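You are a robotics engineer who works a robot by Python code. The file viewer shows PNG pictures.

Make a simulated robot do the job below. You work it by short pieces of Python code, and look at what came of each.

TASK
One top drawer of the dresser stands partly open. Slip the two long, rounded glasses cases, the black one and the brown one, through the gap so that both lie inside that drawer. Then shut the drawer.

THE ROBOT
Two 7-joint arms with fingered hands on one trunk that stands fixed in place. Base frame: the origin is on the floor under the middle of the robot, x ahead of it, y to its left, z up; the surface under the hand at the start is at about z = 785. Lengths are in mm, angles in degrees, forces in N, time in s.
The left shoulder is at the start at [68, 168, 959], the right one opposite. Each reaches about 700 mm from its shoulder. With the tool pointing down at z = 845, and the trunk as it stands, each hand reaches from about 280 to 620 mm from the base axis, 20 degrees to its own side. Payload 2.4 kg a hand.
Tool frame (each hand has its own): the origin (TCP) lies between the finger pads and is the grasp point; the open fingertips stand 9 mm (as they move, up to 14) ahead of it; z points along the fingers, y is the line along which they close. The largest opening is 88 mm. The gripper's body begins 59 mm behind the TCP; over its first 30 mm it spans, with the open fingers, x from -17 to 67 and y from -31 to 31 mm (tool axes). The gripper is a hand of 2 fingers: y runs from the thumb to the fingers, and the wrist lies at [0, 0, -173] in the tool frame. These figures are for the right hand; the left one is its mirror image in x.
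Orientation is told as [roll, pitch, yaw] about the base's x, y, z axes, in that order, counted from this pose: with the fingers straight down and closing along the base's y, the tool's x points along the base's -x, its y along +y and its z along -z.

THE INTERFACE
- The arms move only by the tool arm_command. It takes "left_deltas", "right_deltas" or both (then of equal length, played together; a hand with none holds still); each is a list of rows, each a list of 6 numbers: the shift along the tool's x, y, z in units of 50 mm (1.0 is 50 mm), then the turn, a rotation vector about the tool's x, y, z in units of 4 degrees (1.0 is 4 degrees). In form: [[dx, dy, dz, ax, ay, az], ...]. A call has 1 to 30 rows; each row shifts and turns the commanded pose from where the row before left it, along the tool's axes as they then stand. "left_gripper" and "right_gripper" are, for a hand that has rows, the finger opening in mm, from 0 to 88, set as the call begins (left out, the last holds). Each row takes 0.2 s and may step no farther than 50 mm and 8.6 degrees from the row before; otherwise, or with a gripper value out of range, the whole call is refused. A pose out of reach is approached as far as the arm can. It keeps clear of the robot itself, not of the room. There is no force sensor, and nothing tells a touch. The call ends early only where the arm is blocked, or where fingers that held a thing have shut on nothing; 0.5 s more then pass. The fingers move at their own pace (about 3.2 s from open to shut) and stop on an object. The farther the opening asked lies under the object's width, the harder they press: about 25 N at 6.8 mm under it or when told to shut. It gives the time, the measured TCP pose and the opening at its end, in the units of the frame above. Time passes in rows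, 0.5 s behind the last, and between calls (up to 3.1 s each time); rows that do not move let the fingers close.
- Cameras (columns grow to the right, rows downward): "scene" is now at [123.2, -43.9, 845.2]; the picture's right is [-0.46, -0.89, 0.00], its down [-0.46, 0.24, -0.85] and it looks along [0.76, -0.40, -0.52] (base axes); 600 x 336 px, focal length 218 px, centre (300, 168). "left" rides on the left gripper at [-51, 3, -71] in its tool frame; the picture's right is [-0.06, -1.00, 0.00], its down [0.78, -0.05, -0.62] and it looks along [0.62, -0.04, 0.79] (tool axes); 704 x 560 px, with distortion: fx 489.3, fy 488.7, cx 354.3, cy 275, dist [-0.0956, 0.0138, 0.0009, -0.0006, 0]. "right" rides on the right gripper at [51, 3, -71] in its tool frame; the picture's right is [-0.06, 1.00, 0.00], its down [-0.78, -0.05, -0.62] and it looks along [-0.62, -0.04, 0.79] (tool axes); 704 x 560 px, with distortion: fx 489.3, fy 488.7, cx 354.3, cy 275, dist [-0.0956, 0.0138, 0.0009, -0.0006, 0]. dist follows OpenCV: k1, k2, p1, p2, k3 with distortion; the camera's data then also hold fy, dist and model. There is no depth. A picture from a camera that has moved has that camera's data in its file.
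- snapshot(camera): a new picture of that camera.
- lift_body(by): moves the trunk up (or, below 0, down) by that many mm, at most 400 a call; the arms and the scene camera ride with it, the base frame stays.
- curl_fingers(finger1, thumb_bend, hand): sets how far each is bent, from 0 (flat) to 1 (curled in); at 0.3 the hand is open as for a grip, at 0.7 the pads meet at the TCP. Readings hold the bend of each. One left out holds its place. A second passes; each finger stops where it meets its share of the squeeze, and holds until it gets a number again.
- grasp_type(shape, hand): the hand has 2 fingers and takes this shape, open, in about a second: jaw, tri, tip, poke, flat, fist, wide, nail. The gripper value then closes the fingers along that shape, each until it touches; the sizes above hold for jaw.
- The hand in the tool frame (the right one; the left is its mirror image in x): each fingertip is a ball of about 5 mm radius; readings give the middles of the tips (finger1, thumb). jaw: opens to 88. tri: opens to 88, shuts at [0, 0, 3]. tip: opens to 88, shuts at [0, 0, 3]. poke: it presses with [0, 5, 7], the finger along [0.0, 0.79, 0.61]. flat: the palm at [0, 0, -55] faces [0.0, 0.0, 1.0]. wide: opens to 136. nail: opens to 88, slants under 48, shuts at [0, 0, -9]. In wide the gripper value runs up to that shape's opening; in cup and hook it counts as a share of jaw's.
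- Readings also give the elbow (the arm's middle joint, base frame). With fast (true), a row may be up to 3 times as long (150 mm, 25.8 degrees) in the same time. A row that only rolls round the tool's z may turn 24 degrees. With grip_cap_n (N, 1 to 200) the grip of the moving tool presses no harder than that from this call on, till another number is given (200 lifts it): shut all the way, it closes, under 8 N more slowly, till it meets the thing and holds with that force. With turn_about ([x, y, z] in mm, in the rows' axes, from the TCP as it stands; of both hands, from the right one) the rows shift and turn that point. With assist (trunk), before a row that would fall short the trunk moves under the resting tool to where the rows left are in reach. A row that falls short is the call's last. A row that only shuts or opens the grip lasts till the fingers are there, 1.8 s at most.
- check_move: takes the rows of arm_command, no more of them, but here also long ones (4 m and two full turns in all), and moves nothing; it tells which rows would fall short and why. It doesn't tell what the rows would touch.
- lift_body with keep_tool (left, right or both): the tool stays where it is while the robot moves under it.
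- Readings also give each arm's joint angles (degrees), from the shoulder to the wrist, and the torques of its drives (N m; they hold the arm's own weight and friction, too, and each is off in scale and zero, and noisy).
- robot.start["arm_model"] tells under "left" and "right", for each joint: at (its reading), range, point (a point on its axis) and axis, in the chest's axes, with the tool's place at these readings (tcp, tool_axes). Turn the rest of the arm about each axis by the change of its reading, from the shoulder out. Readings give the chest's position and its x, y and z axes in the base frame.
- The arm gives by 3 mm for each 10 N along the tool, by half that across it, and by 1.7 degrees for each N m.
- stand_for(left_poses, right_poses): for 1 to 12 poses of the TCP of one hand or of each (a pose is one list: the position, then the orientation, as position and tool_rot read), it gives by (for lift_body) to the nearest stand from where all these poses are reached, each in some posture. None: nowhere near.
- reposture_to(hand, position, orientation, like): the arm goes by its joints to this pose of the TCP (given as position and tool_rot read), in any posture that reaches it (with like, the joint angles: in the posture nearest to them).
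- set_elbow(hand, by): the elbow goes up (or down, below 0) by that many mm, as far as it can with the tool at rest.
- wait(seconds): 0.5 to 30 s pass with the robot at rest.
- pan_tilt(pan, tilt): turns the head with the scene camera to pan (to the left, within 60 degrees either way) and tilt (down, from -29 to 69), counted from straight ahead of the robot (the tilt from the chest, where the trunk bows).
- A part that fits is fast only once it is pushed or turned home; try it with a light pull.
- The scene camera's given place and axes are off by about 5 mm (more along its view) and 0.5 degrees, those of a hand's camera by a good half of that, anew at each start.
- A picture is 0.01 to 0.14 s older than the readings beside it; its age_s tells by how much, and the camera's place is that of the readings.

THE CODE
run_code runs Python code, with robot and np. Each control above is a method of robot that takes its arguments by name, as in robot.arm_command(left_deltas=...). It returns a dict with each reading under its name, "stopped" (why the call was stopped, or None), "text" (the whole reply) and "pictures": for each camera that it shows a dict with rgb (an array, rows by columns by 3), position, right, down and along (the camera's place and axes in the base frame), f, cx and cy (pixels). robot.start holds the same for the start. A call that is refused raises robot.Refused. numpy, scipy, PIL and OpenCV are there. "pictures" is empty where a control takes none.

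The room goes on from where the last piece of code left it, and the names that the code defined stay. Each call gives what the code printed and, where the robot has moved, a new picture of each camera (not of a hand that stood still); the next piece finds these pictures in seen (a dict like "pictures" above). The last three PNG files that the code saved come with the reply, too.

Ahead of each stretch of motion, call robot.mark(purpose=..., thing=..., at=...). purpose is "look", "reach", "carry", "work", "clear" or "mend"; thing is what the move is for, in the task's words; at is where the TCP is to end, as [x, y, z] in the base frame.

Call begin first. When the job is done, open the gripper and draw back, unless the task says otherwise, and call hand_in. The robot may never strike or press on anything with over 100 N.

Request:
begin()

```text
The code runs in /workdir/runs/start0.
clock: 0.0
left_position: [354.7, 45.1, 1028.4]
left_tool_rot: [0.0, 0.1, 0.0]
left_gripper_width: 88.1
left_shape: jaw
left_bend: [0.3, 0.3]
left_fingertips: [[0.6, 48.6, 2.7], [0.5, -50.5, 2.3]]
left_joint angles: [128.5, 25.1, -71.9, 94.7, 119.9, -115.1, 170.5]
left_joint torques: [7.15, -0.17, 2.16, -1.64, -0.07, 0.03, -0.02]
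left_elbow: [290.7, 258.8, 1086.9]
right_position: [362.6, -269.7, 1073.9]
right_tool_rot: [0.0, 0.1, 0.0]
right_gripper_width: 88.1
right_shape: jaw
right_bend: [0.3, 0.3]
right_fingertips: [[0.1, 48.8, 3.3], [0.1, -49.0, 3.0]]
right_joint angles: [166.6, 50.4, -122.1, 84.4, 126.7, -115.4, -59.3]
right_joint torques: [5.63, -5.07, 2.94, -1.14, -0.01, -0.02, 0.07]
right_elbow: [159.2, -361.4, 1122.2]
trunk travel left (down, up): [-191.0, 659.0]
chest position: [51.6, -1.3, 962.9]
chest axes: [[0.9807, 0.0004, -0.1957], [-0.0002, 1.0, 0.0008], [0.1957, -0.0008, 0.9807]]
head pan, tilt: [-27.7, 31.0]
at 0 s; pictures: scene, right, left
```

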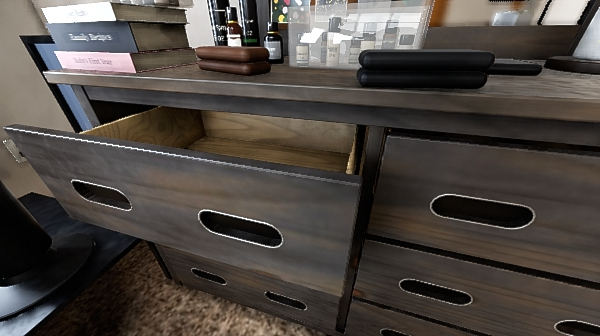

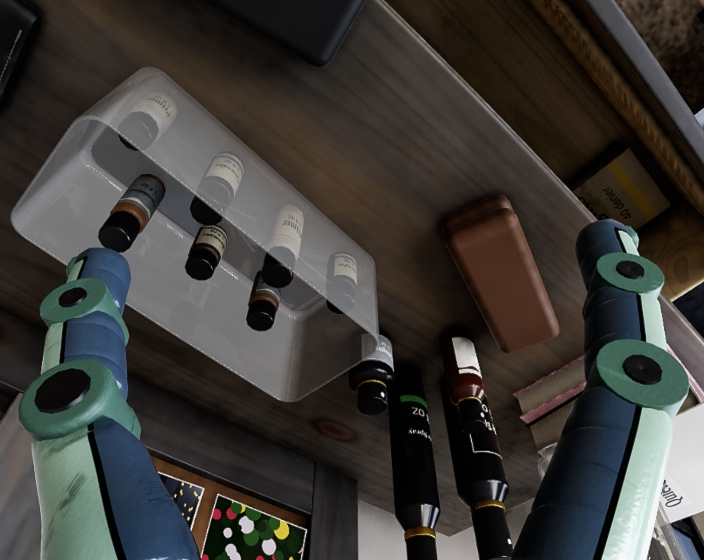

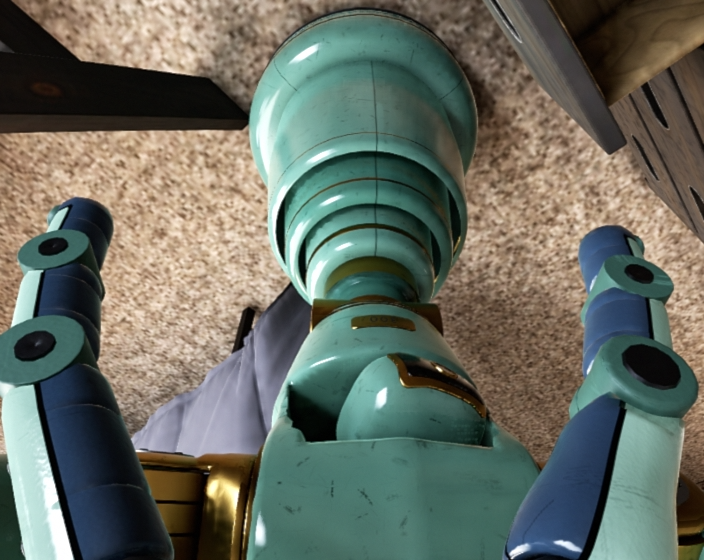

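```python
from PIL import Image
import json
s=robot.start
for k,v in s.items():
    if k not in('pictures','text'): print(k, v)
for c,p in s['pictures'].items():
    print(c,{k:v for k,v in p.items() if k!='rgb'})
    im=Image.fromarray(p['rgb'])
    sc=3 if c=='scene' else 2
    im.resize((im.width*sc,im.height*sc),Image.LANCZOS).save(f'{c}0.png')
```

```text
stopped None
clock 0.0
left_position [354.7, 45.1, 1028.4]
left_tool_rot [0.0, 0.1, 0.0]
left_gripper_width 88.1
left_shape jaw
left_bend [0.3, 0.3]
left_fingertips [[0.6, 48.6, 2.7], [0.5, -50.5, 2.3]]
left_joint angles [128.5, 25.1, -71.9, 94.7, 119.9, -115.1, 170.5]
left_joint torques [7.15, -0.17, 2.16, -1.64, -0.07, 0.03, -0.02]
left_elbow [290.7, 258.8, 1086.9]
right_position [362.6, -269.7, 1073.9]
right_tool_rot [0.0, 0.1, 0.0]
right_gripper_width 88.1
right_shape jaw
right_bend [0.3, 0.3]
right_fingertips [[0.1, 48.8, 3.3], [0.1, -49.0, 3.0]]
right_joint angles [166.6, 50.4, -122.1, 84.4, 126.7, -115.4, -59.3]
right_joint torques [5.63, -5.07, 2.94, -1.14, -0.01, -0.02, 0.07]
right_elbow [159.2, -361.4, 1122.2]
trunk travel left (down, up) [-191.0, 659.0]
chest position [51.6, -1.3, 962.9]
chest axes [[0.9807, 0.0004, -0.1957], [-0.0002, 1.0, 0.0008], [0.1957, -0.0008, 0.9807]]
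head pan, tilt [-27.7, 31.0]
arm_model {'left': {'at': [128.51, 25.07, -71.95, 94.7, 119.91, -115.12, 170.52], 'range': [[-66.0, 170.0], [-23.0, 147.0], [-147.0, 147.0], [2.0, 144.0], [-164.0, 164.0], [-115.0, 115.0], [-172.0, 172.0]], 'point': [[16.3, 104.5, -0.2], [16.3, 168.6, -0.3], [73.7, 203.0, 45.7], [210.7, 259.7, 166.5], [235.3, 198.0, 218.7], [245.8, 46.5, 294.5], [256.7, 46.5, 240.6]], 'axis': [[-0.0002, -1.0, 0.0008], [-0.6256, 0.0007, 0.7802], [-0.7067, -0.4241, -0.5663], [0.6972, -0.2814, -0.6594], [-0.0619, 0.8927, -0.4464], [-0.9667, -0.1649, -0.1956], [-0.1984, 0.0007, 0.9801]], 'slides': [False, False, False, False, False, False, False], 'tcp': [280.1, 46.4, 124.9], 'tool_axes': [[-0.9801, -0.0001, -0.1984], [0.0, 1.0, -0.0008], [0.1984, -0.0007, -0.9801]]}, 'right': {'at': [166.64, 50.42, -122.11, 84.37, 126.67, -115.35, -59.33], 'range': [[-66.0, 170.0], [-23.0, 147.0], [-147.0, 147.0], [2.0, 144.0], [-164.0, 164.0], [-115.0, 115.0], [-172.0, 172.0]], 'point': [[16.3, -102.9, 0.0], [16.3, -167.0, 0.0], [28.0, -229.5, 50.4], [73.7, -360.5, 182.1], [129.9, -346.1, 243.5], [244.8, -267.7, 340.7], [255.7, -267.8, 286.8]], 'axis': [[-0.0002, -1.0, 0.0008], [0.9738, -0.0003, -0.2273], [0.1447, -0.7702, 0.6211], [-0.7317, 0.3393, 0.5912], [0.677, 0.4618, 0.573], [0.5, -0.8599, 0.1022], [0.1981, -0.0013, -0.9802]], 'slides': [False, False, False, False, False, False, False], 'tcp': [279.1, -267.9, 171.1], 'tool_axes': [[-0.9802, -0.0004, -0.1981], [-0.0001, 1.0, -0.0014], [0.1981, -0.0013, -0.9802]]}}
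scene {'position': array([123.2, -43.9, 845.2]), 'right': array([-0.4645, -0.8856,  0.001 ]), 'down': array([-0.4599,  0.2402, -0.8549]), 'along': array([ 0.7568, -0.3975, -0.5188]), 'f': 218.5, 'cx': 300.0, 'cy': 168.0, 'age_s': 0.096}
right {'position': array([ 311.3, -266.3, 1144.8]), 'right': array([ 6.060e-02,  9.981e-01, -4.000e-04]), 'down': array([ 0.7839, -0.0475,  0.6191]), 'along': array([ 0.6179, -0.0378, -0.7853]), 'f': 489.3, 'cx': 354.3, 'cy': 275.0, 'fy': 488.7, 'dist': array([-0.0956,  0.0138,  0.0009, -0.0006,  0.    ]), 'model': 'radial', 'age_s': 0.106}
left {'position': array([ 403.7,   48.3, 1099.3]), 'right': array([ 6.36e-02, -9.98e-01, -3.00e-04]), 'down': array([-0.7833, -0.0501,  0.6195]), 'along': array([-0.6182, -0.0392, -0.785 ]), 'f': 489.3, 'cx': 354.3, 'cy': 275.0, 'fy': 488.7, 'dist': array([-0.0956,  0.0138,  0.0009, -0.0006,  0.    ]), 'model': 'radial', 'age_s': 0.118}
at 0 s; pictures: scene0.png, right0.png, left0.png
```

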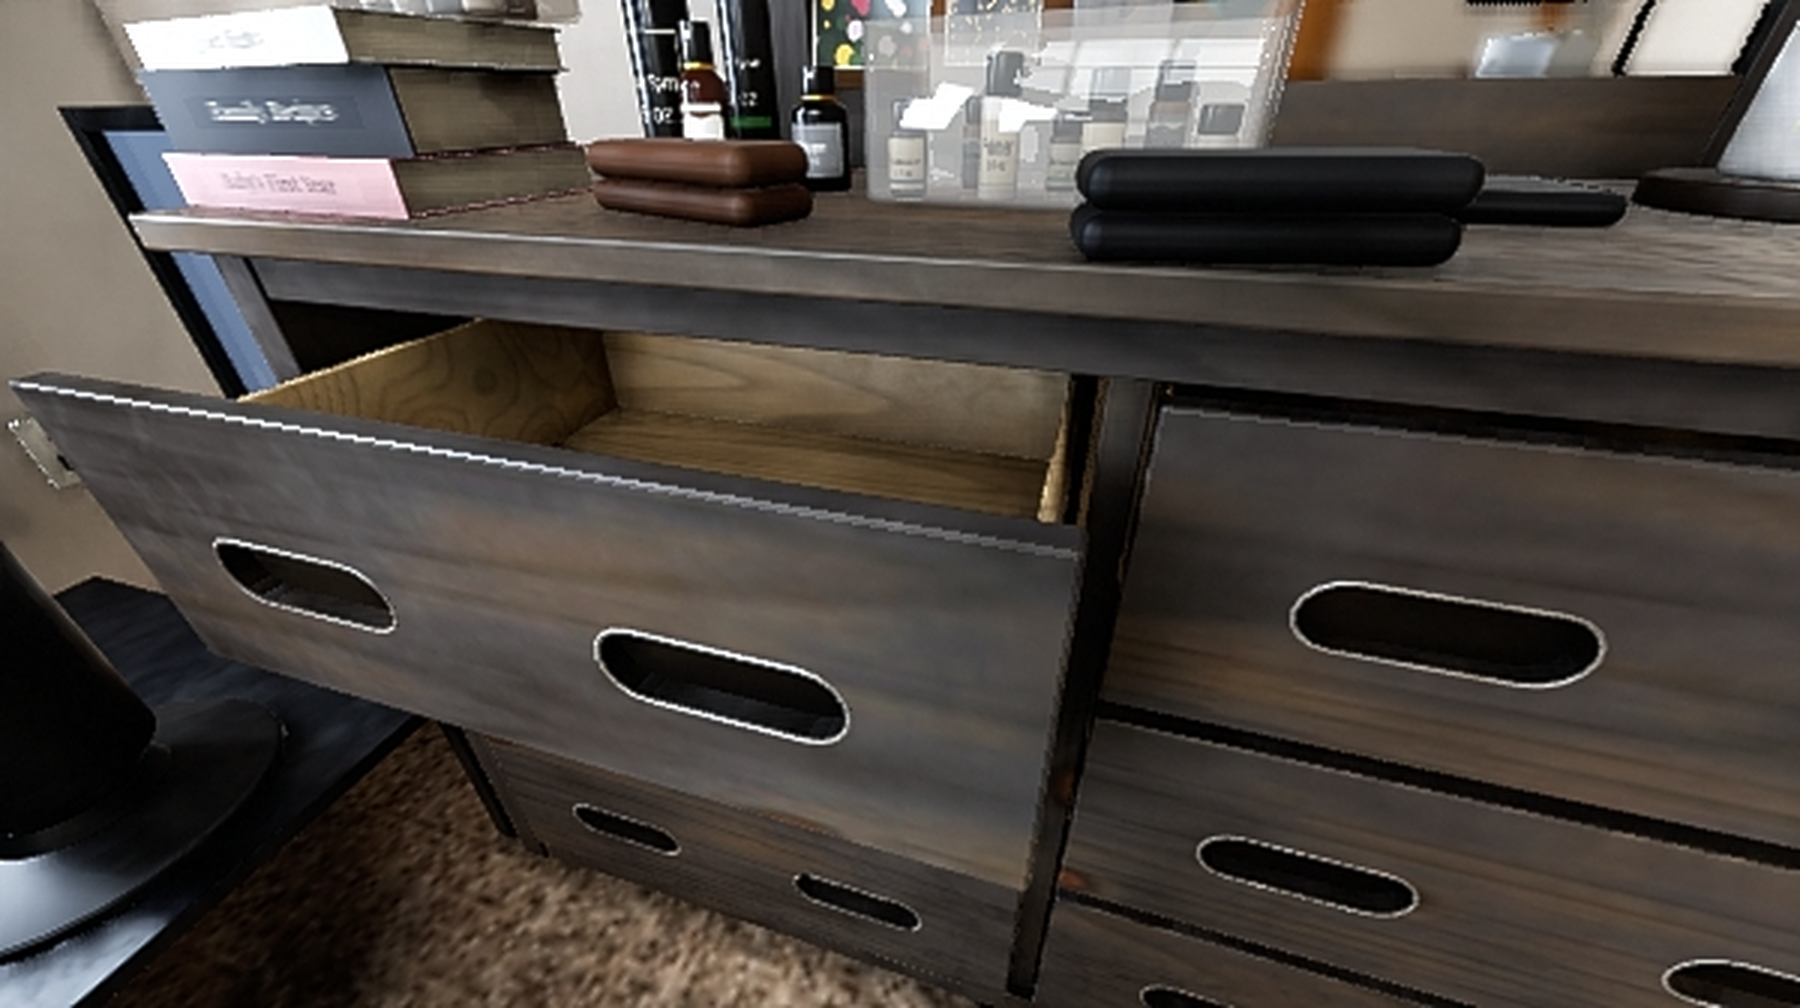

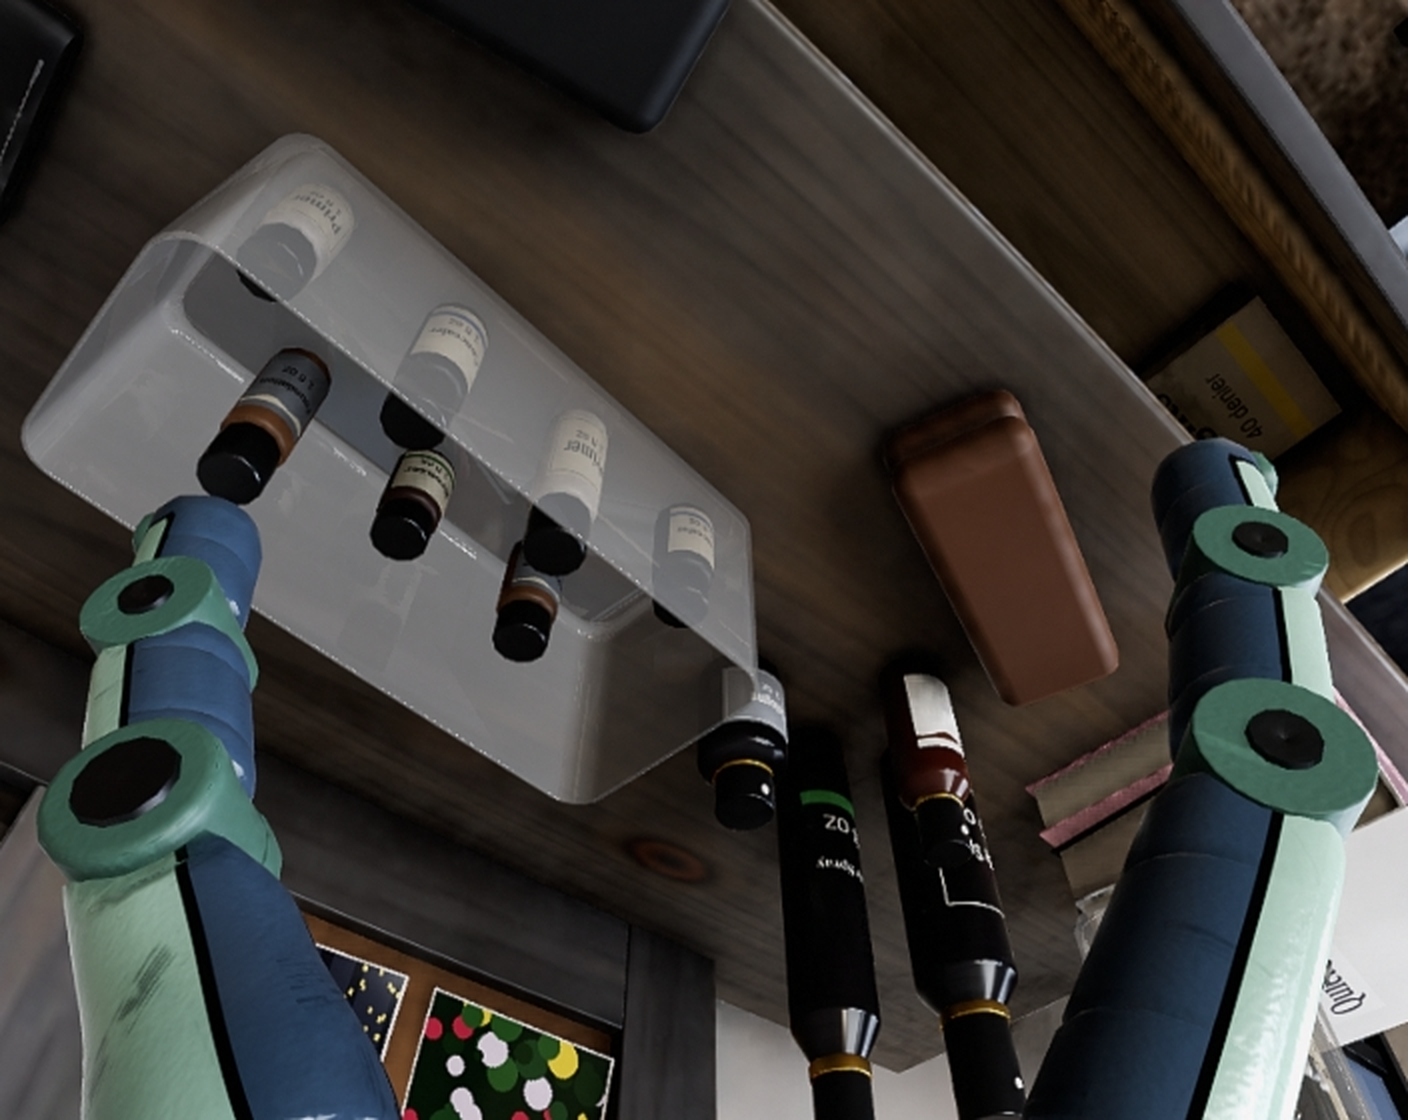

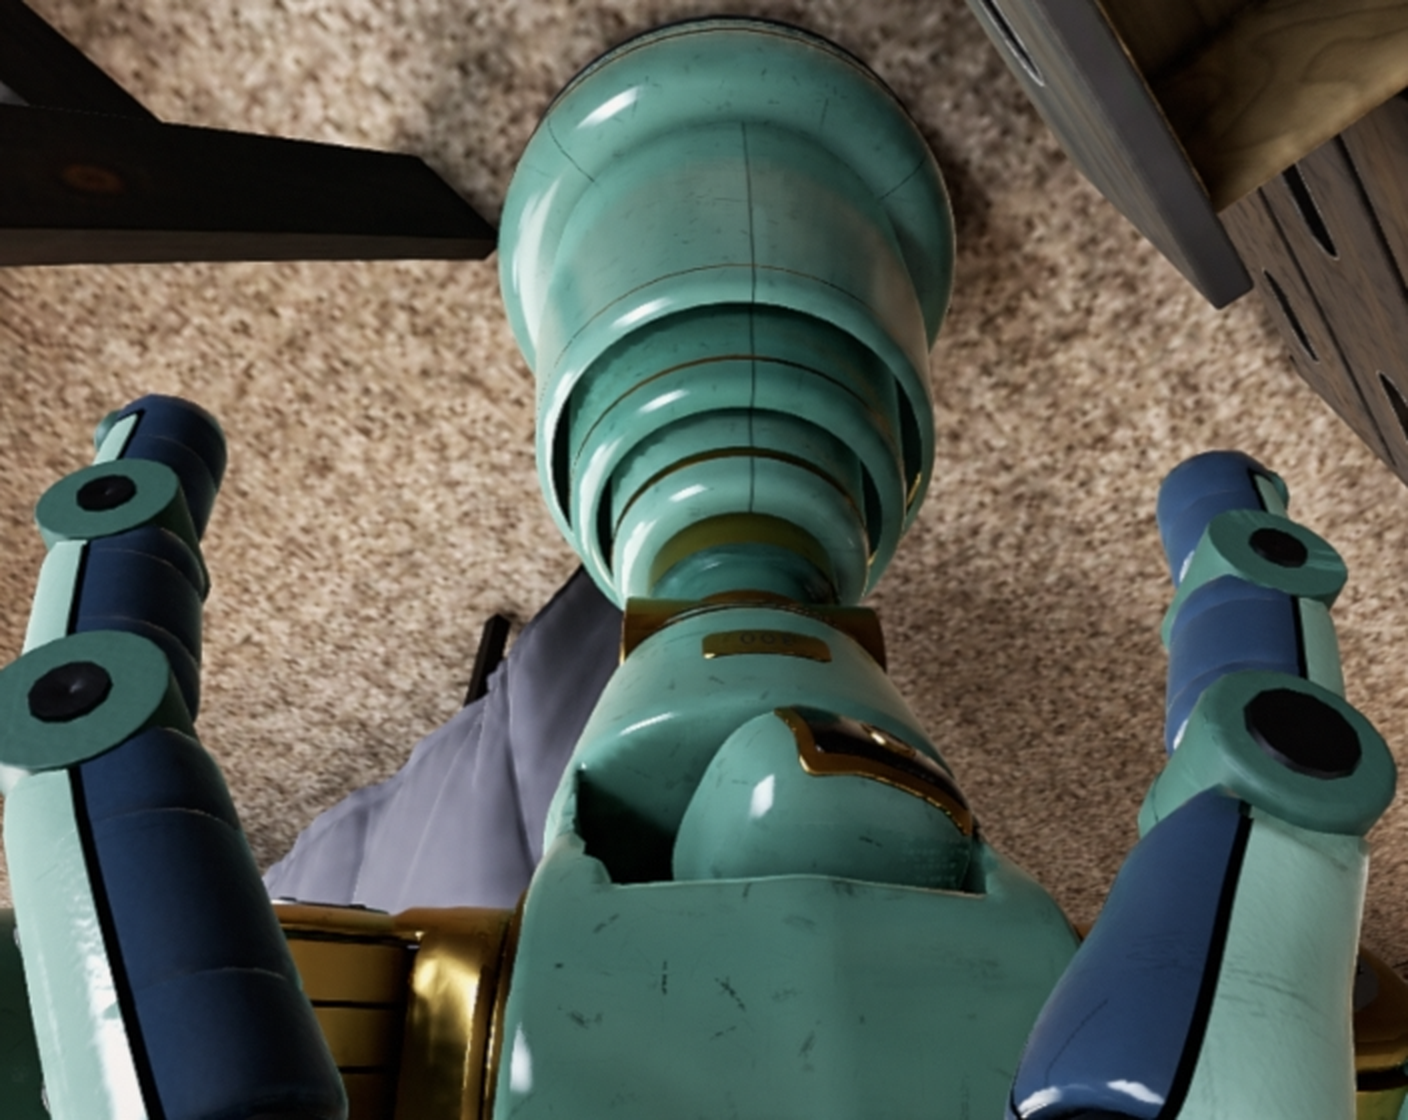

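```python
import cv2
from scipy.spatial.transform import Rotation as Rot
np.set_printoptions(precision=1,suppress=True)
def KD(p):
    K=np.array([[p['f'],0,p['cx']],[0,p.get('fy',p['f']),p['cy']],[0,0,1.]])
    D=np.array(p.get('dist',np.zeros(5)),float)
    return K,D
def ray(p,u,v):
    K,D=KD(p)
    x,y=cv2.undistortPoints(np.array([[[u,v]]],float),K,D)[0,0]
    d=x*np.array(p['right'])+y*np.array(p['down'])+np.array(p['along'])
    return np.array(p['position'],float),d/np.linalg.norm(d)
def onz(p,u,v,z):
    o,d=ray(p,u,v); return o+d*(z-o[2])/d[2]
def proj(p,P):
    P=np.atleast_2d(np.array(P,float))-np.array(p['position'])
    C=np.stack([P@np.array(p['right']),P@np.array(p['down']),P@np.array(p['along'])],1)
    K,D=KD(p)
    return cv2.projectPoints(C,np.zeros(3),np.zeros(3),K,D)[0][:,0]
def tri(*obs):
    A=np.zeros((3,3));b=np.zeros(3);rs=[]
    for p,u,v in obs:
        o,d=ray(p,u,v);M=np.eye(3)-np.outer(d,d);A+=M;b+=M@o;rs.append((o,M))
    X=np.linalg.solve(A,b)
    return X,[round(float(np.linalg.norm(M@(X-o))),1) for o,M in rs]
S0,R0,L0=[s['pictures'][c] for c in('scene','right','left')]
print('top edge right cam')
for u,v in[(765,0),(1000,235),(1190,435)]: print(onz(R0,u/2,v/2,785))
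print('top edge scene')
for u,v in[(132,215),(500,238),(900,262),(1400,290),(1790,312)]: print(onz(S0,u/3,v/3,785))
def crop(p,box,sc,name,gam=1.0,grid=True):
    a=(255*(p['rgb']/255.)**gam).astype(np.uint8)
    im=Image.fromarray(a).crop(box); im=im.resize((im.width*sc,im.height*sc),Image.BICUBIC)
    if grid:
        from PIL import ImageDraw
        d=ImageDraw.Draw(im)
        st=10 if sc>=6 else 20
        for x in range((box[0]//st+1)*st,box[2],st):
            X=(x-box[0]+.5)*sc; d.line([(X,0),(X,8)],fill='yellow'); d.text((X+2,8),str(x),fill='yellow')
        for y in range((box[1]//st+1)*st,box[3],st):
            Y=(y-box[1]+.5)*sc; d.line([(0,Y),(8,Y)],fill='yellow'); d.text((10,Y-4),str(y),fill='yellow')
    im.save(name)
crop(S0,(180,25,300,95),12,'a.png',0.7)
crop(S0,(345,30,555,110),8,'b.png',0.55)
crop(R0,(400,0,704,380),4,'c.png',0.6)
```

```text
top edge right cam
[ 363.3 -250.8  785. ]
[ 449. -164.  785.]
[542.8 -68.9 785. ]
top edge scene
[756.  180.9 785. ]
[551.4 -28.  785. ]
[ 397.7 -187.9  785. ]
[ 262.4 -334.   785. ]
[ 182.  -420.4  785. ]
at 0 s; pictures: a.png, b.png, c.png
```

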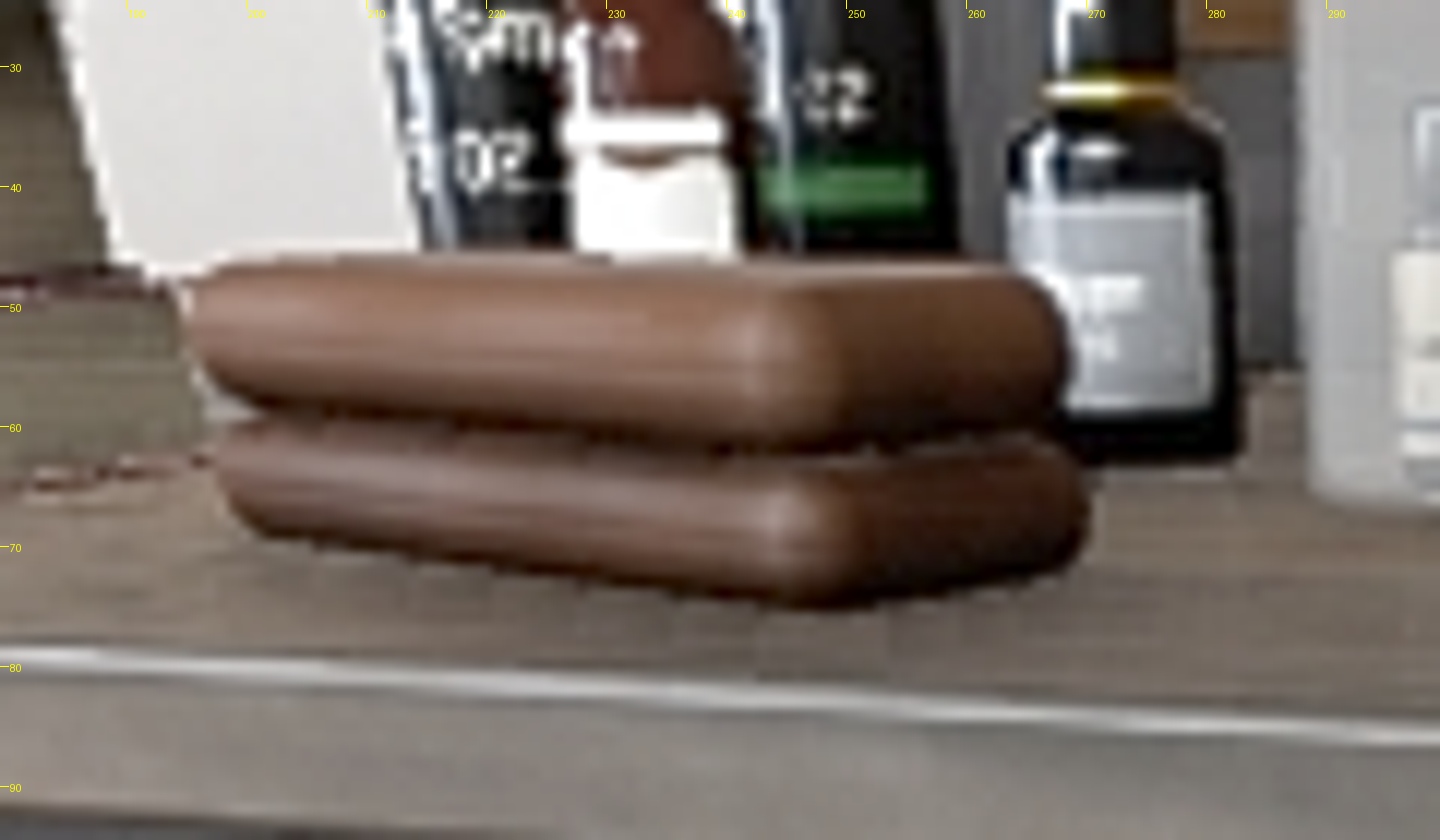

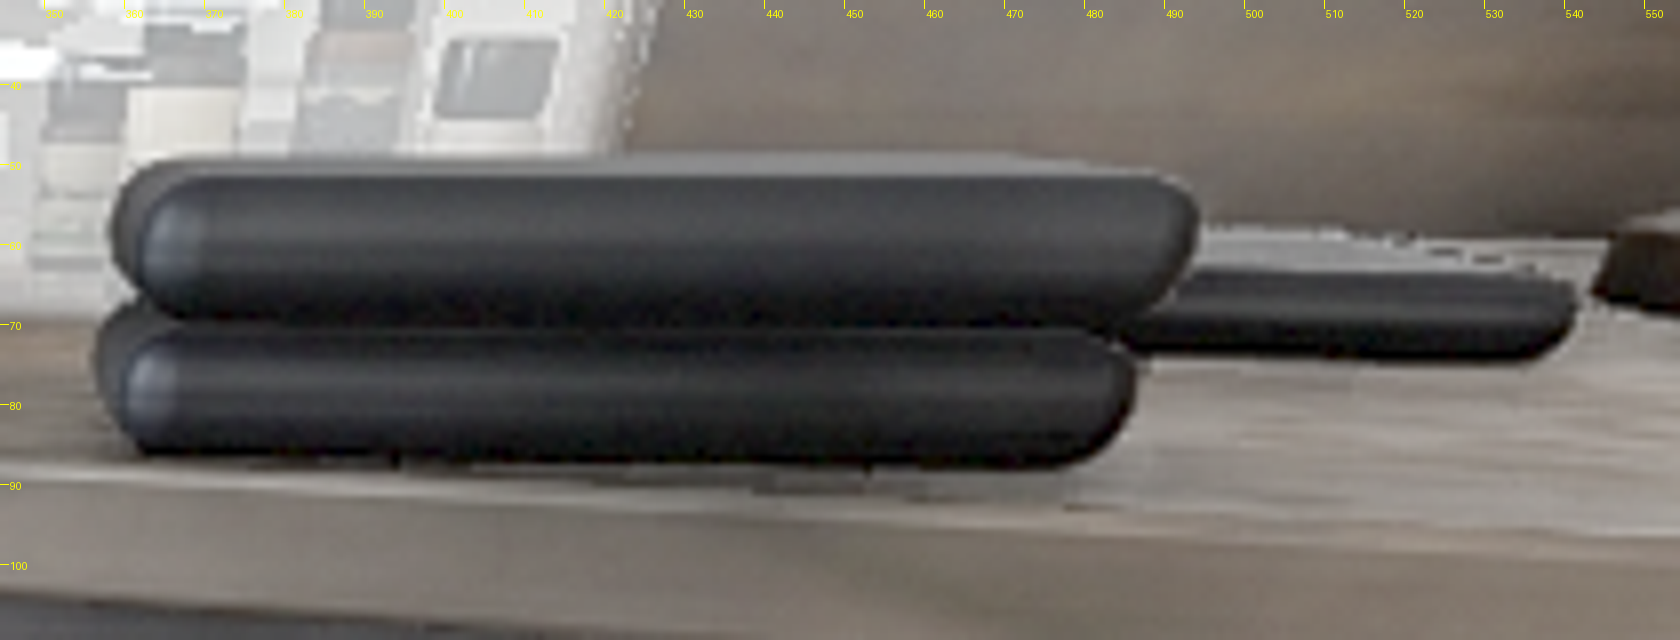

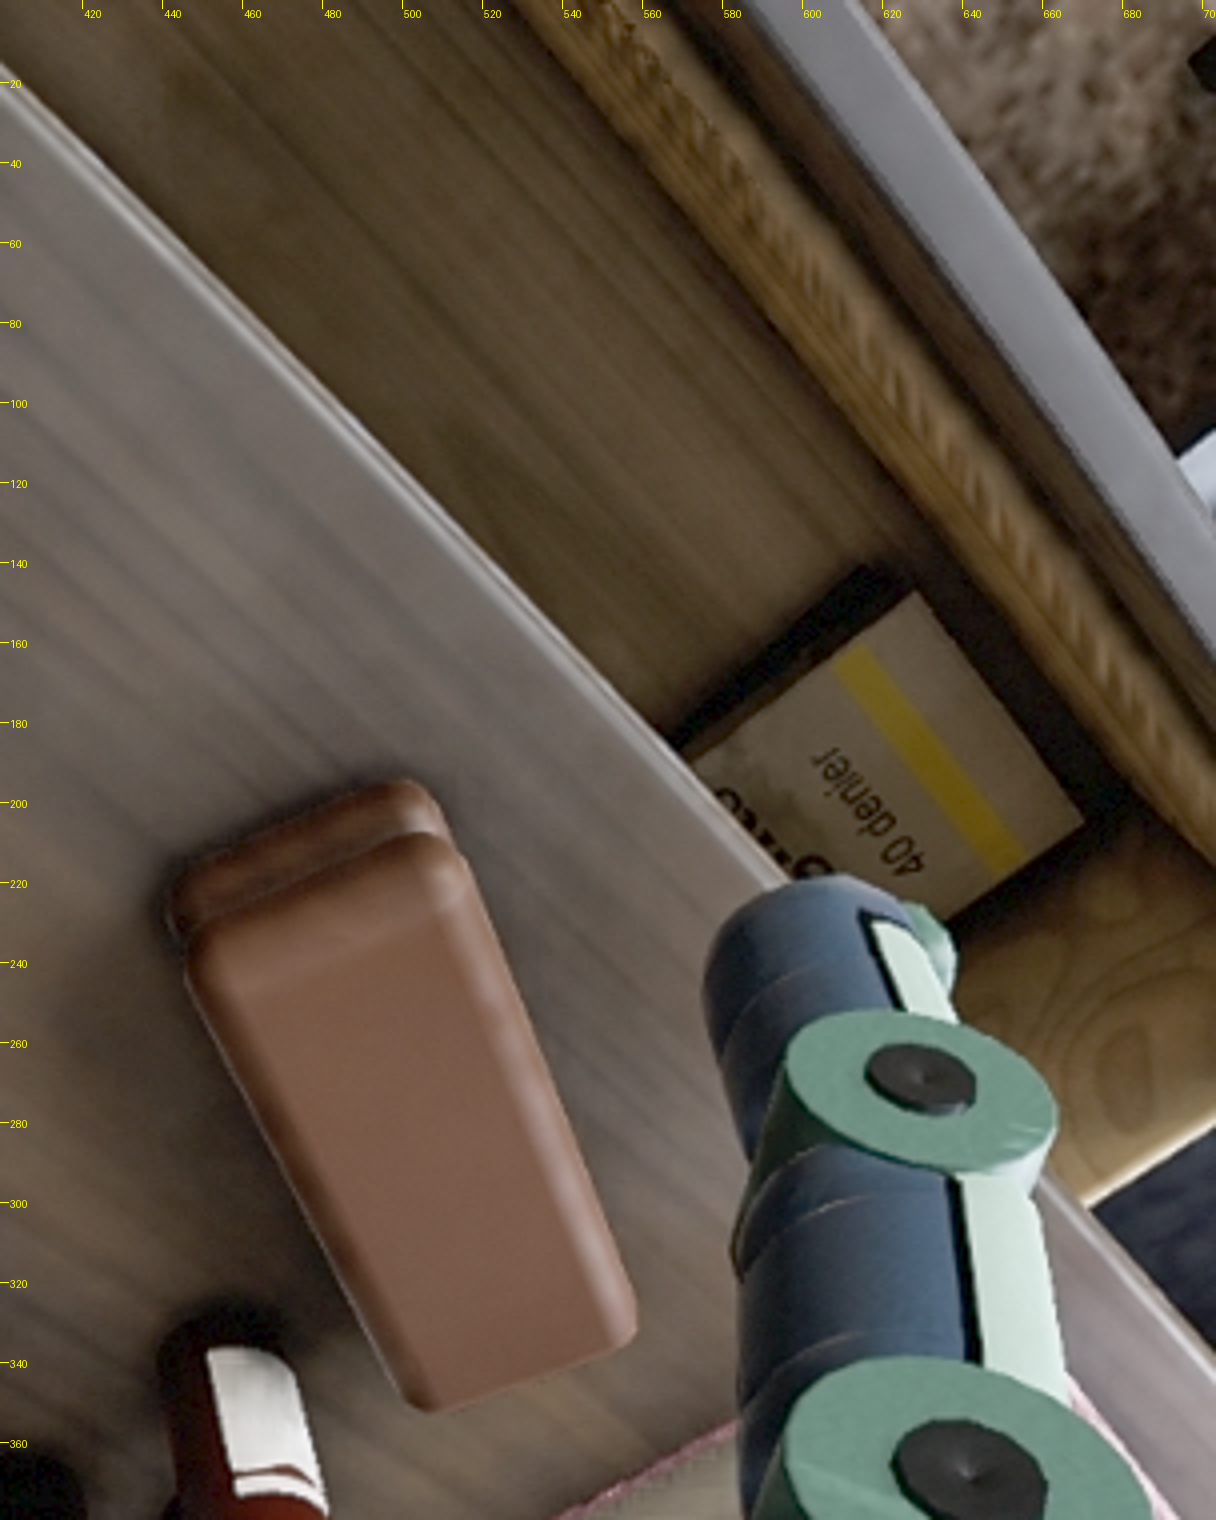

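```python
print('gold ring',tri((S0,272,32),(R0,371.5,383)))
print('brown near corner top half',tri((S0,245.5,54),(R0,511,213)))
print('brown far corner top half',tri((S0,195.5,52),(R0,558,328)))
crop(S0,(320,110,400,200),12,'a.png',0.7)
crop(S0,(0,60,120,170),10,'b.png',0.7)
crop(L0,(470,0,704,200),6,'c.png',0.7)
```

```text
gold ring (array([ 677.6, -267.5,  849.6]), [5.6, 5.6])
brown near corner top half (array([ 515.6, -153.1,  818.1]), [2.9, 2.9])
brown far corner top half (array([647.6, -89.3, 815.9]), [2.3, 2.3])
at 0 s; pictures: a.png, b.png, c.png
```

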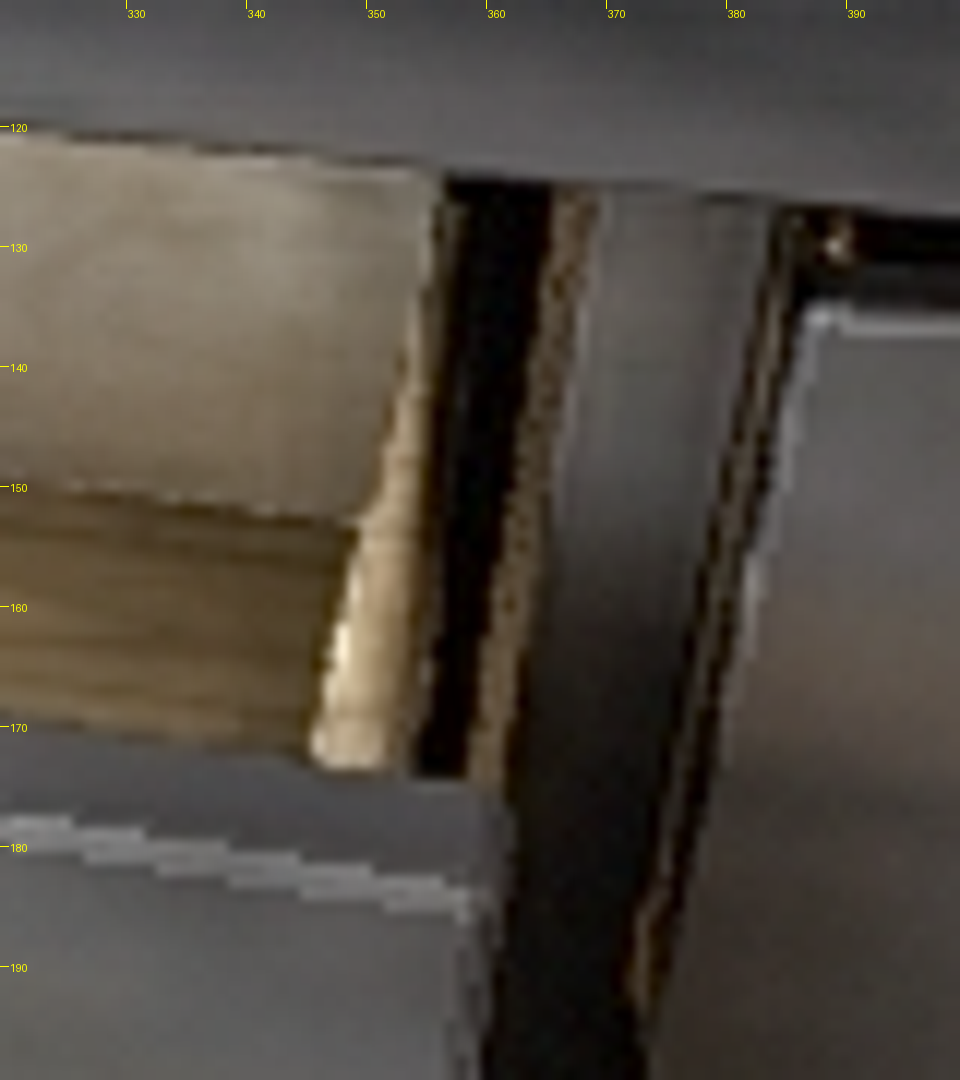

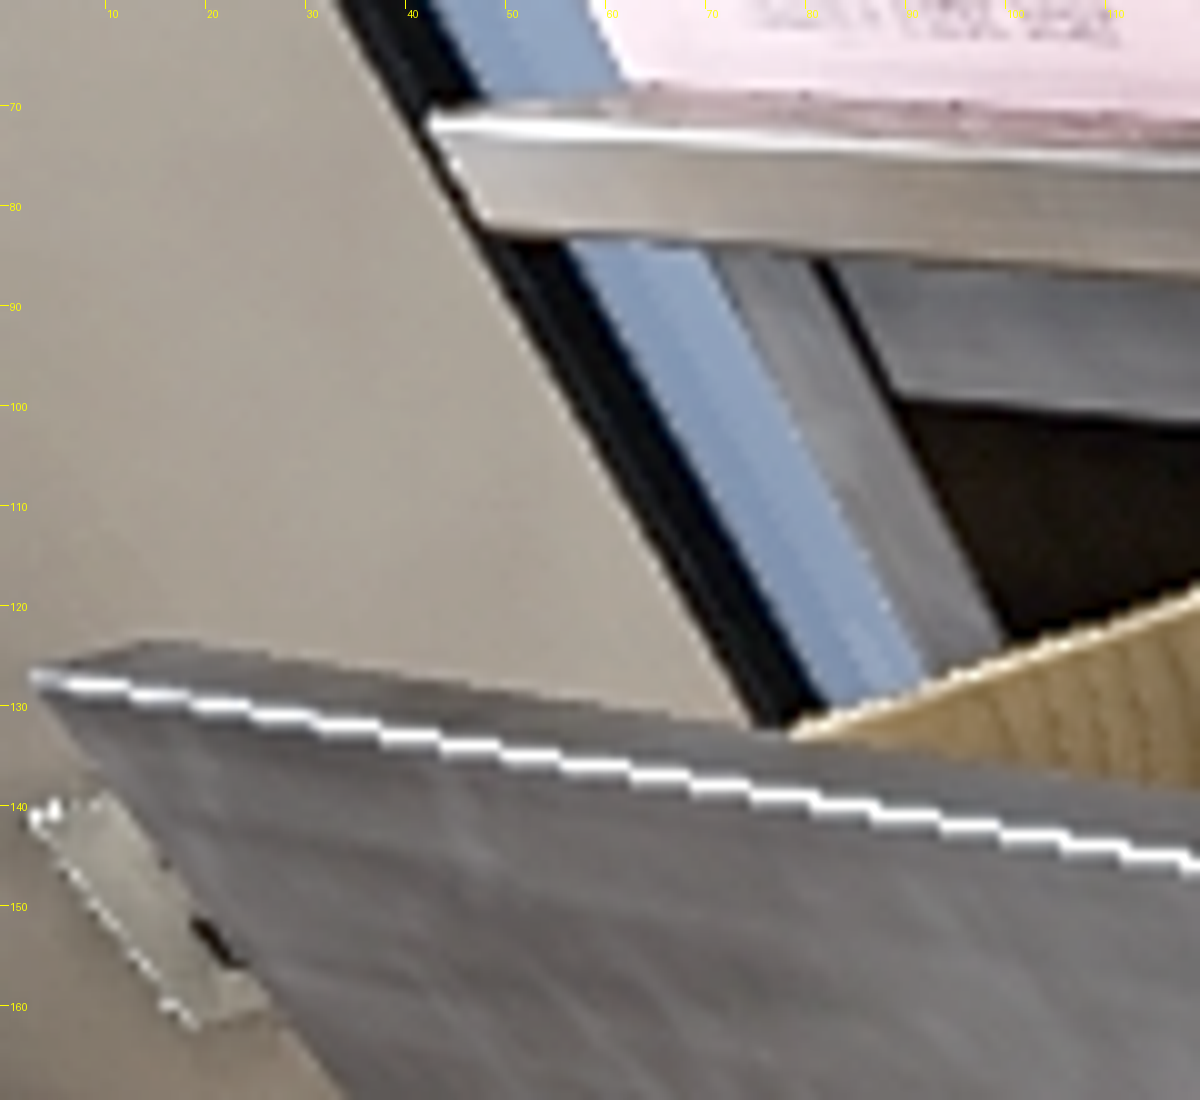

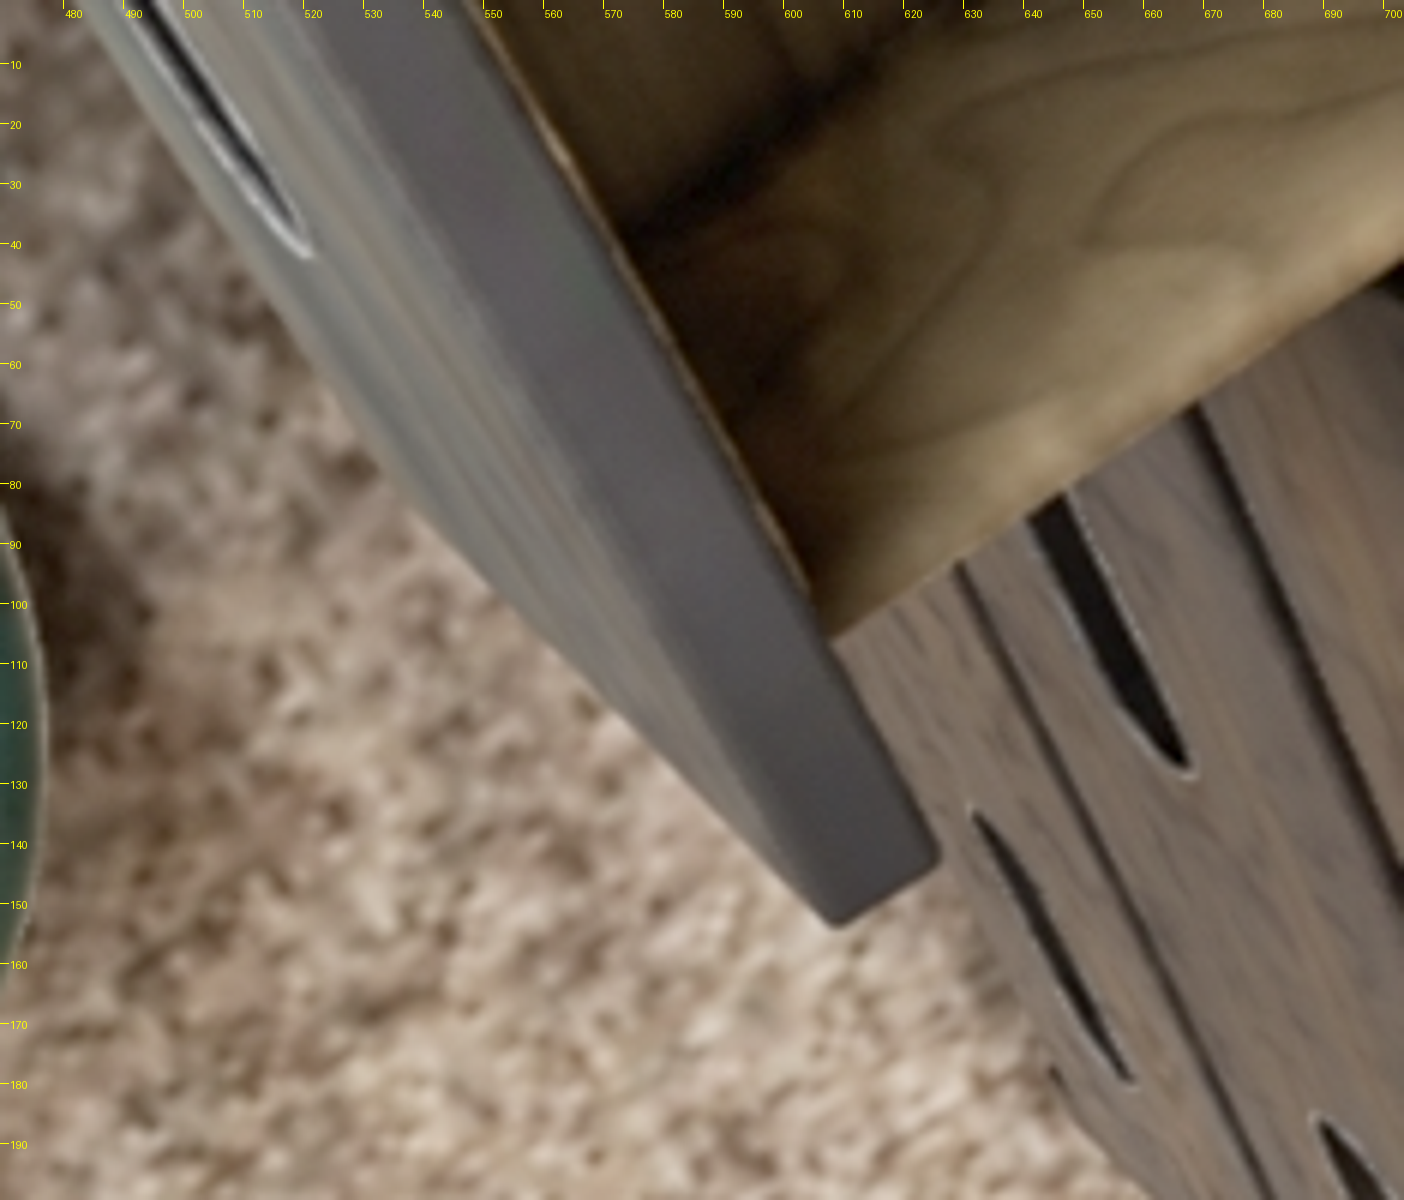

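```python
from scipy.optimize import least_squares
def adj(p,d):
    q=dict(p); A=np.stack([p['right'],p['down'],p['along']],1)
    q['position']=np.array(p['position'])+A@d[:3]
    B=A@Rot.from_rotvec(np.radians(d[3:])).as_matrix()
    q['right'],q['down'],q['along']=B.T
    return q
names=['th','wt','zt','wf','wfi','zf','u0','u1','zb','wc','gx','gy','gz']
x0=np.array([45.4,-435,785,-270,-290,715,100,550,540,-450,677,-267,849]+[0]*18,float)
def Fr(th):
    t=np.radians(th); return np.array([[np.cos(t),-np.sin(t),0],[np.sin(t),np.cos(t),0],[0,0,1]])
def lres(p,uv,P,D):
    o,d=ray(p,*uv); n=np.cross(P-o,D); n/=np.linalg.norm(n); return (n@d)*p['f']
def res(x):
    th,wt,zt,wf,wfi,zf,u0,u1,zb,wc=x[:10]; F=Fr(th);U=F[:,0];W=F[:,1];Z=F[:,2]
    S=adj(S0,x[13:19]);R=adj(R0,x[19:25]);L=adj(L0,x[25:31])
    P=lambda *a:F@np.array(a)
    r=[]
    for uv in[(400,15.5),(480,94),(560,179)]: r.append(lres(R,uv,P(0,wt,zt-1.5),U))
    for uv in[(44,71.5),(115,75),(181,79),(240,82.5),(298,85.7),(400,91.5),(500,96.5)]: r.append(lres(S,uv,P(0,wt-1,zt-1),U))
    for uv in[(611,0),(694,113.5)]: r.append(lres(R,uv,P(0,wf,zf),U))
    for uv in[(588,0),(703,164)]: r.append(lres(R,uv,P(0,wfi,zf),U))
    for uv in[(546,0),(603,99)]: r.append(lres(L,uv,P(0,wfi,zf),U))
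    for uv in[(517,0)]: r.append(lres(L,uv,P(0,wf,zf),U)*.5)
    for uv in[(60,136.3),(115,145),(325,178.8)]: r.append(lres(S,uv,P(0,wf,zf),U))
    for uv in[(77,133),(345,173.3)]: r.append(lres(S,uv,P(0,wfi,zf),U))
    r+=list(proj(L,P(u0,wf,zf))[0]-[608,155.5]);r+=list(proj(L,P(u0,wfi,zf))[0]-[627.5,143])
    r+=list(proj(S,P(u0,wf,zf))[0]-[360.5,185]);r+=list(proj(S,P(u1,wf,zf))[0]-[2.5,127])
    r+=list(.5*(proj(S,P(u0,wf,zb))[0]-[1027/3,892/3]));r+=list(.5*(proj(S,P(u1,wf,zb))[0]-[208/3,648/3]))
    r+=list(.3*(proj(L,P(u0,wf,zb))[0]-[538,84]))
    r+=list(proj(S,x[10:13])[0]-[272,32]);r+=list(.5*(proj(R,x[10:13])[0]-[371.5,388]))
    for uv in[(390,136),(597,156)]: r.append(lres(S,uv,P(0,wc,zf),U))
    r+=list(x[13:19]/[4,4,6,.5,.5,.5]*.7);r+=list(x[19:25]/[2.5,2.5,3.5,.3,.3,.3]*.7);r+=list(x[25:31]/[2.5,2.5,3.5,.3,.3,.3]*.7)
    r.append((zt-785)/5*.7)
    return np.array(r)
o=least_squares(res,x0,x_scale='jac',diff_step=None)
print(dict(zip(names,o.x[:13].round(1))));print(o.x[13:].reshape(3,6).round(2).tolist());print(o.fun)
cov=np.linalg.inv(o.jac.T@o.jac)*.5;print(np.sqrt(np.diag(cov)))
X=o.x;F=Fr(X[0]);Sa=adj(S0,X[13:19]);Ra=adj(R0,X[19:25]);La=adj(L0,X[25:31])
```

```text
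{'th': np.float64(45.2), 'wt': np.float64(-430.0), 'zt': np.float64(783.8), 'wf': np.float64(-306.8), 'wfi': np.float64(-323.6), 'zf': np.float64(716.2), 'u0': np.float64(47.2), 'u1': np.float64(625.7), 'zb': np.float64(514.7), 'wc': np.float64(-447.5), 'gx': np.float64(679.8), 'gy': np.float64(-269.8), 'gz': np.float64(850.9)}
[[2.98, 1.26, 1.37, 0.06, 0.1, 0.41], [1.95, 0.24, -3.06, 0.08, 0.09, 0.21], [1.06, -1.26, -0.6, 0.12, 0.22, -0.15]]
[ 0.4 -0.6  0.2  0.1  0.4  0.1 -0.1 -0.1 -0.3  0.1  2.  -0.8 -1.3  0.1
  0.   0.3  0.3 -0.1  0.1  0.3 -0.2  0.1  1.  -0.6 -0.6  0.3  0.2 -0.1
 -0.  -0.1 -0.4 -0.5  0.   0.4  0.  -0.1  0.2  0.1  0.1  0.1 -0.4  0.5
  0.5  0.2  0.2  0.1  0.1  0.6  0.5  0.1 -0.6  0.2  0.2  0.5  0.3 -0.4
 -0.1  0.3  0.5 -0.4 -0.2]
[ 0.2  2.6  3.   2.6  2.6  3.7  3.2 13.8  8.1  6.   6.1  3.   3.7  2.7
  3.2  4.5  0.3  0.3  0.2  2.3  2.4  3.2  0.3  0.3  0.3  2.2  2.2  3.2
  0.3  0.2  0.3]
at 0 s; pictures: none, as the robot has not moved
```

```python
toD=lambda P:F.T@np.array(P,float)
toB=lambda *P:F@np.array(P,float).ravel()
def onD(p,u,v,ax,val):
    o,d=ray(p,u,v);o=toD(o);d=toD(d);return o+d*(val-o[ax])/d[ax]
print('scene cam',toD(Sa['position']),'R',toD(Ra['position']),'L',toD(La['position']))
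for z in(700,690,680):
    print(z,'side top scene',onD(Sa,345.3,172,2,z),onD(Sa,353.5,172,2,z),onD(Sa,350,150,2,z),' left',onD(La,608,106,2,z),onD(La,703,42,2,z))
    print('   far side top: scene',onD(Sa,79,132.5,2,z),onD(Sa,119,118,2,z),' right',onD(Ra,671,301,2,z),onD(Ra,703,281,2,z))
for u in (65,70,75):
    print(u,'floor left',onD(La,575,38,0,u),onD(La,617,10,0,u))
for z in (580,570,560,550,540):
    print(z,'floor back-left corner',onD(Sa,620/3,410/3,2,z),onD(Sa,562/3,443/3,2,z),'back',onD(Sa,347,153.5,2,z),' R floor line',onD(Ra,532,0,2,z),onD(Ra,660,165,2,z))
for uv in [(549,0),(563,0),(572,0),(588,0),(703,196),(703,184)]:
    print(uv,onD(Ra,*uv,1,-323.6),onD(Ra,*uv,1,-335))
for z in(560,580,600): print('packet',[onD(Ra,*uv,2,z) for uv in[(628.5,147),(670.5,205),(572,190)]])
crop(R0,(500,0,704,240),6,'a.png',0.5)
crop(R0,(180,0,420,90),6,'b.png',0.4)
crop(S0,(70,90,370,200),6,'c.png',0.6)
```

```text
scene cam [  53.  -119.7  843.4] R [  31.  -405.9 1147.4] L [ 319.2 -253.9 1099. ]
700 side top scene [  66.2 -352.9  700. ] [  56.6 -355.7  700. ] [  66.9 -415.6  700. ]  left [  78.5 -327.5  700. ] [  77.7 -412.8  700. ]
   far side top: scene [ 528.4 -351.4  700. ] [ 537.5 -430.8  700. ]  right [ 595.1 -435.8  700. ] [ 596.  -391.7  700. ]
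690 side top scene [  67.1 -369.1  690. ] [  56.8 -372.2  690. ] [  67.9 -436.3  690. ]  left [  72.5 -329.4  690. ] [  71.6 -416.8  690. ]
   far side top: scene [ 561.6 -367.5  690. ] [ 571.3 -452.5  690. ]  right [ 607.7 -436.5  690. ] [ 608.6 -391.4  690. ]
680 side top scene [  68.1 -385.4  680. ] [  57.1 -388.7  680. ] [  68.8 -456.9  680. ]  left [  66.4 -331.2  680. ] [  65.6 -420.8  680. ]
   far side top: scene [ 594.7 -383.7  680. ] [ 605.1 -474.2  680. ]  right [ 620.4 -437.1  680. ] [ 621.2 -391.   680. ]
65 floor left [  65.  -366.9  512.4] [  65.  -417.1  519.4]
70 floor left [  70.  -364.7  523.9] [  70.  -413.9  530.8]
75 floor left [  75.  -362.5  535.5] [  75.  -410.7  542.2]
580 floor back-left corner [ 508.3 -632.   580. ] [ 510.4 -551.3  580. ] back [  83.9 -640.4  580. ]  R floor line [ 223.8 -338.1  580. ] [ 506.3 -340.   580. ]
570 floor back-left corner [ 525.6 -651.5  570. ] [ 527.8 -567.7  570. ] back [  85.  -660.1  570. ]  R floor line [ 227.2 -336.9  570. ] [ 514.6 -338.9  570. ]
560 floor back-left corner [ 542.9 -670.9  560. ] [ 545.2 -584.1  560. ] back [  86.2 -679.9  560. ]  R floor line [ 230.6 -335.7  560. ] [ 523.  -337.7  560. ]
550 floor back-left corner [ 560.2 -690.4  550. ] [ 562.5 -600.4  550. ] back [  87.4 -699.7  550. ]  R floor line [ 234.  -334.5  550. ] [ 531.4 -336.6  550. ]
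540 floor back-left corner [ 577.5 -709.8  540. ] [ 579.9 -616.8  540. ] back [  88.6 -719.4  540. ]  R floor line [ 237.4 -333.3  540. ] [ 539.8 -335.4  540. ]
(549, 0) [ 241.8 -323.6  567.2] [ 212.6 -335.   647.5]
(563, 0) [ 227.4 -323.6  634.2] [ 200.2 -335.   705.2]
(572, 0) [ 219.7 -323.6  669.9] [ 193.6 -335.   736. ]
(588, 0) [ 208.3 -323.6  722.8] [ 183.8 -335.   781.6]
(703, 196) [ 571.4 -323.6  605.3] [ 496.6 -335.   680.3]
(703, 184) [ 507.3 -323.6  653.7] [ 441.3 -335.   722.1]
packet [array([ 466.6, -354.7,  560. ]), array([ 593.6, -357.8,  560. ]), array([ 464. , -443.4,  560. ])]
packet [array([ 451.7, -356.5,  580. ]), array([ 574.4, -359.5,  580. ]), array([ 449.2, -442.1,  580. ])]
packet [array([ 436.9, -358.2,  600. ]), array([ 555.3, -361.1,  600. ]), array([ 434.5, -440.8,  600. ])]
at 0 s; pictures: a.png, b.png, c.png
```

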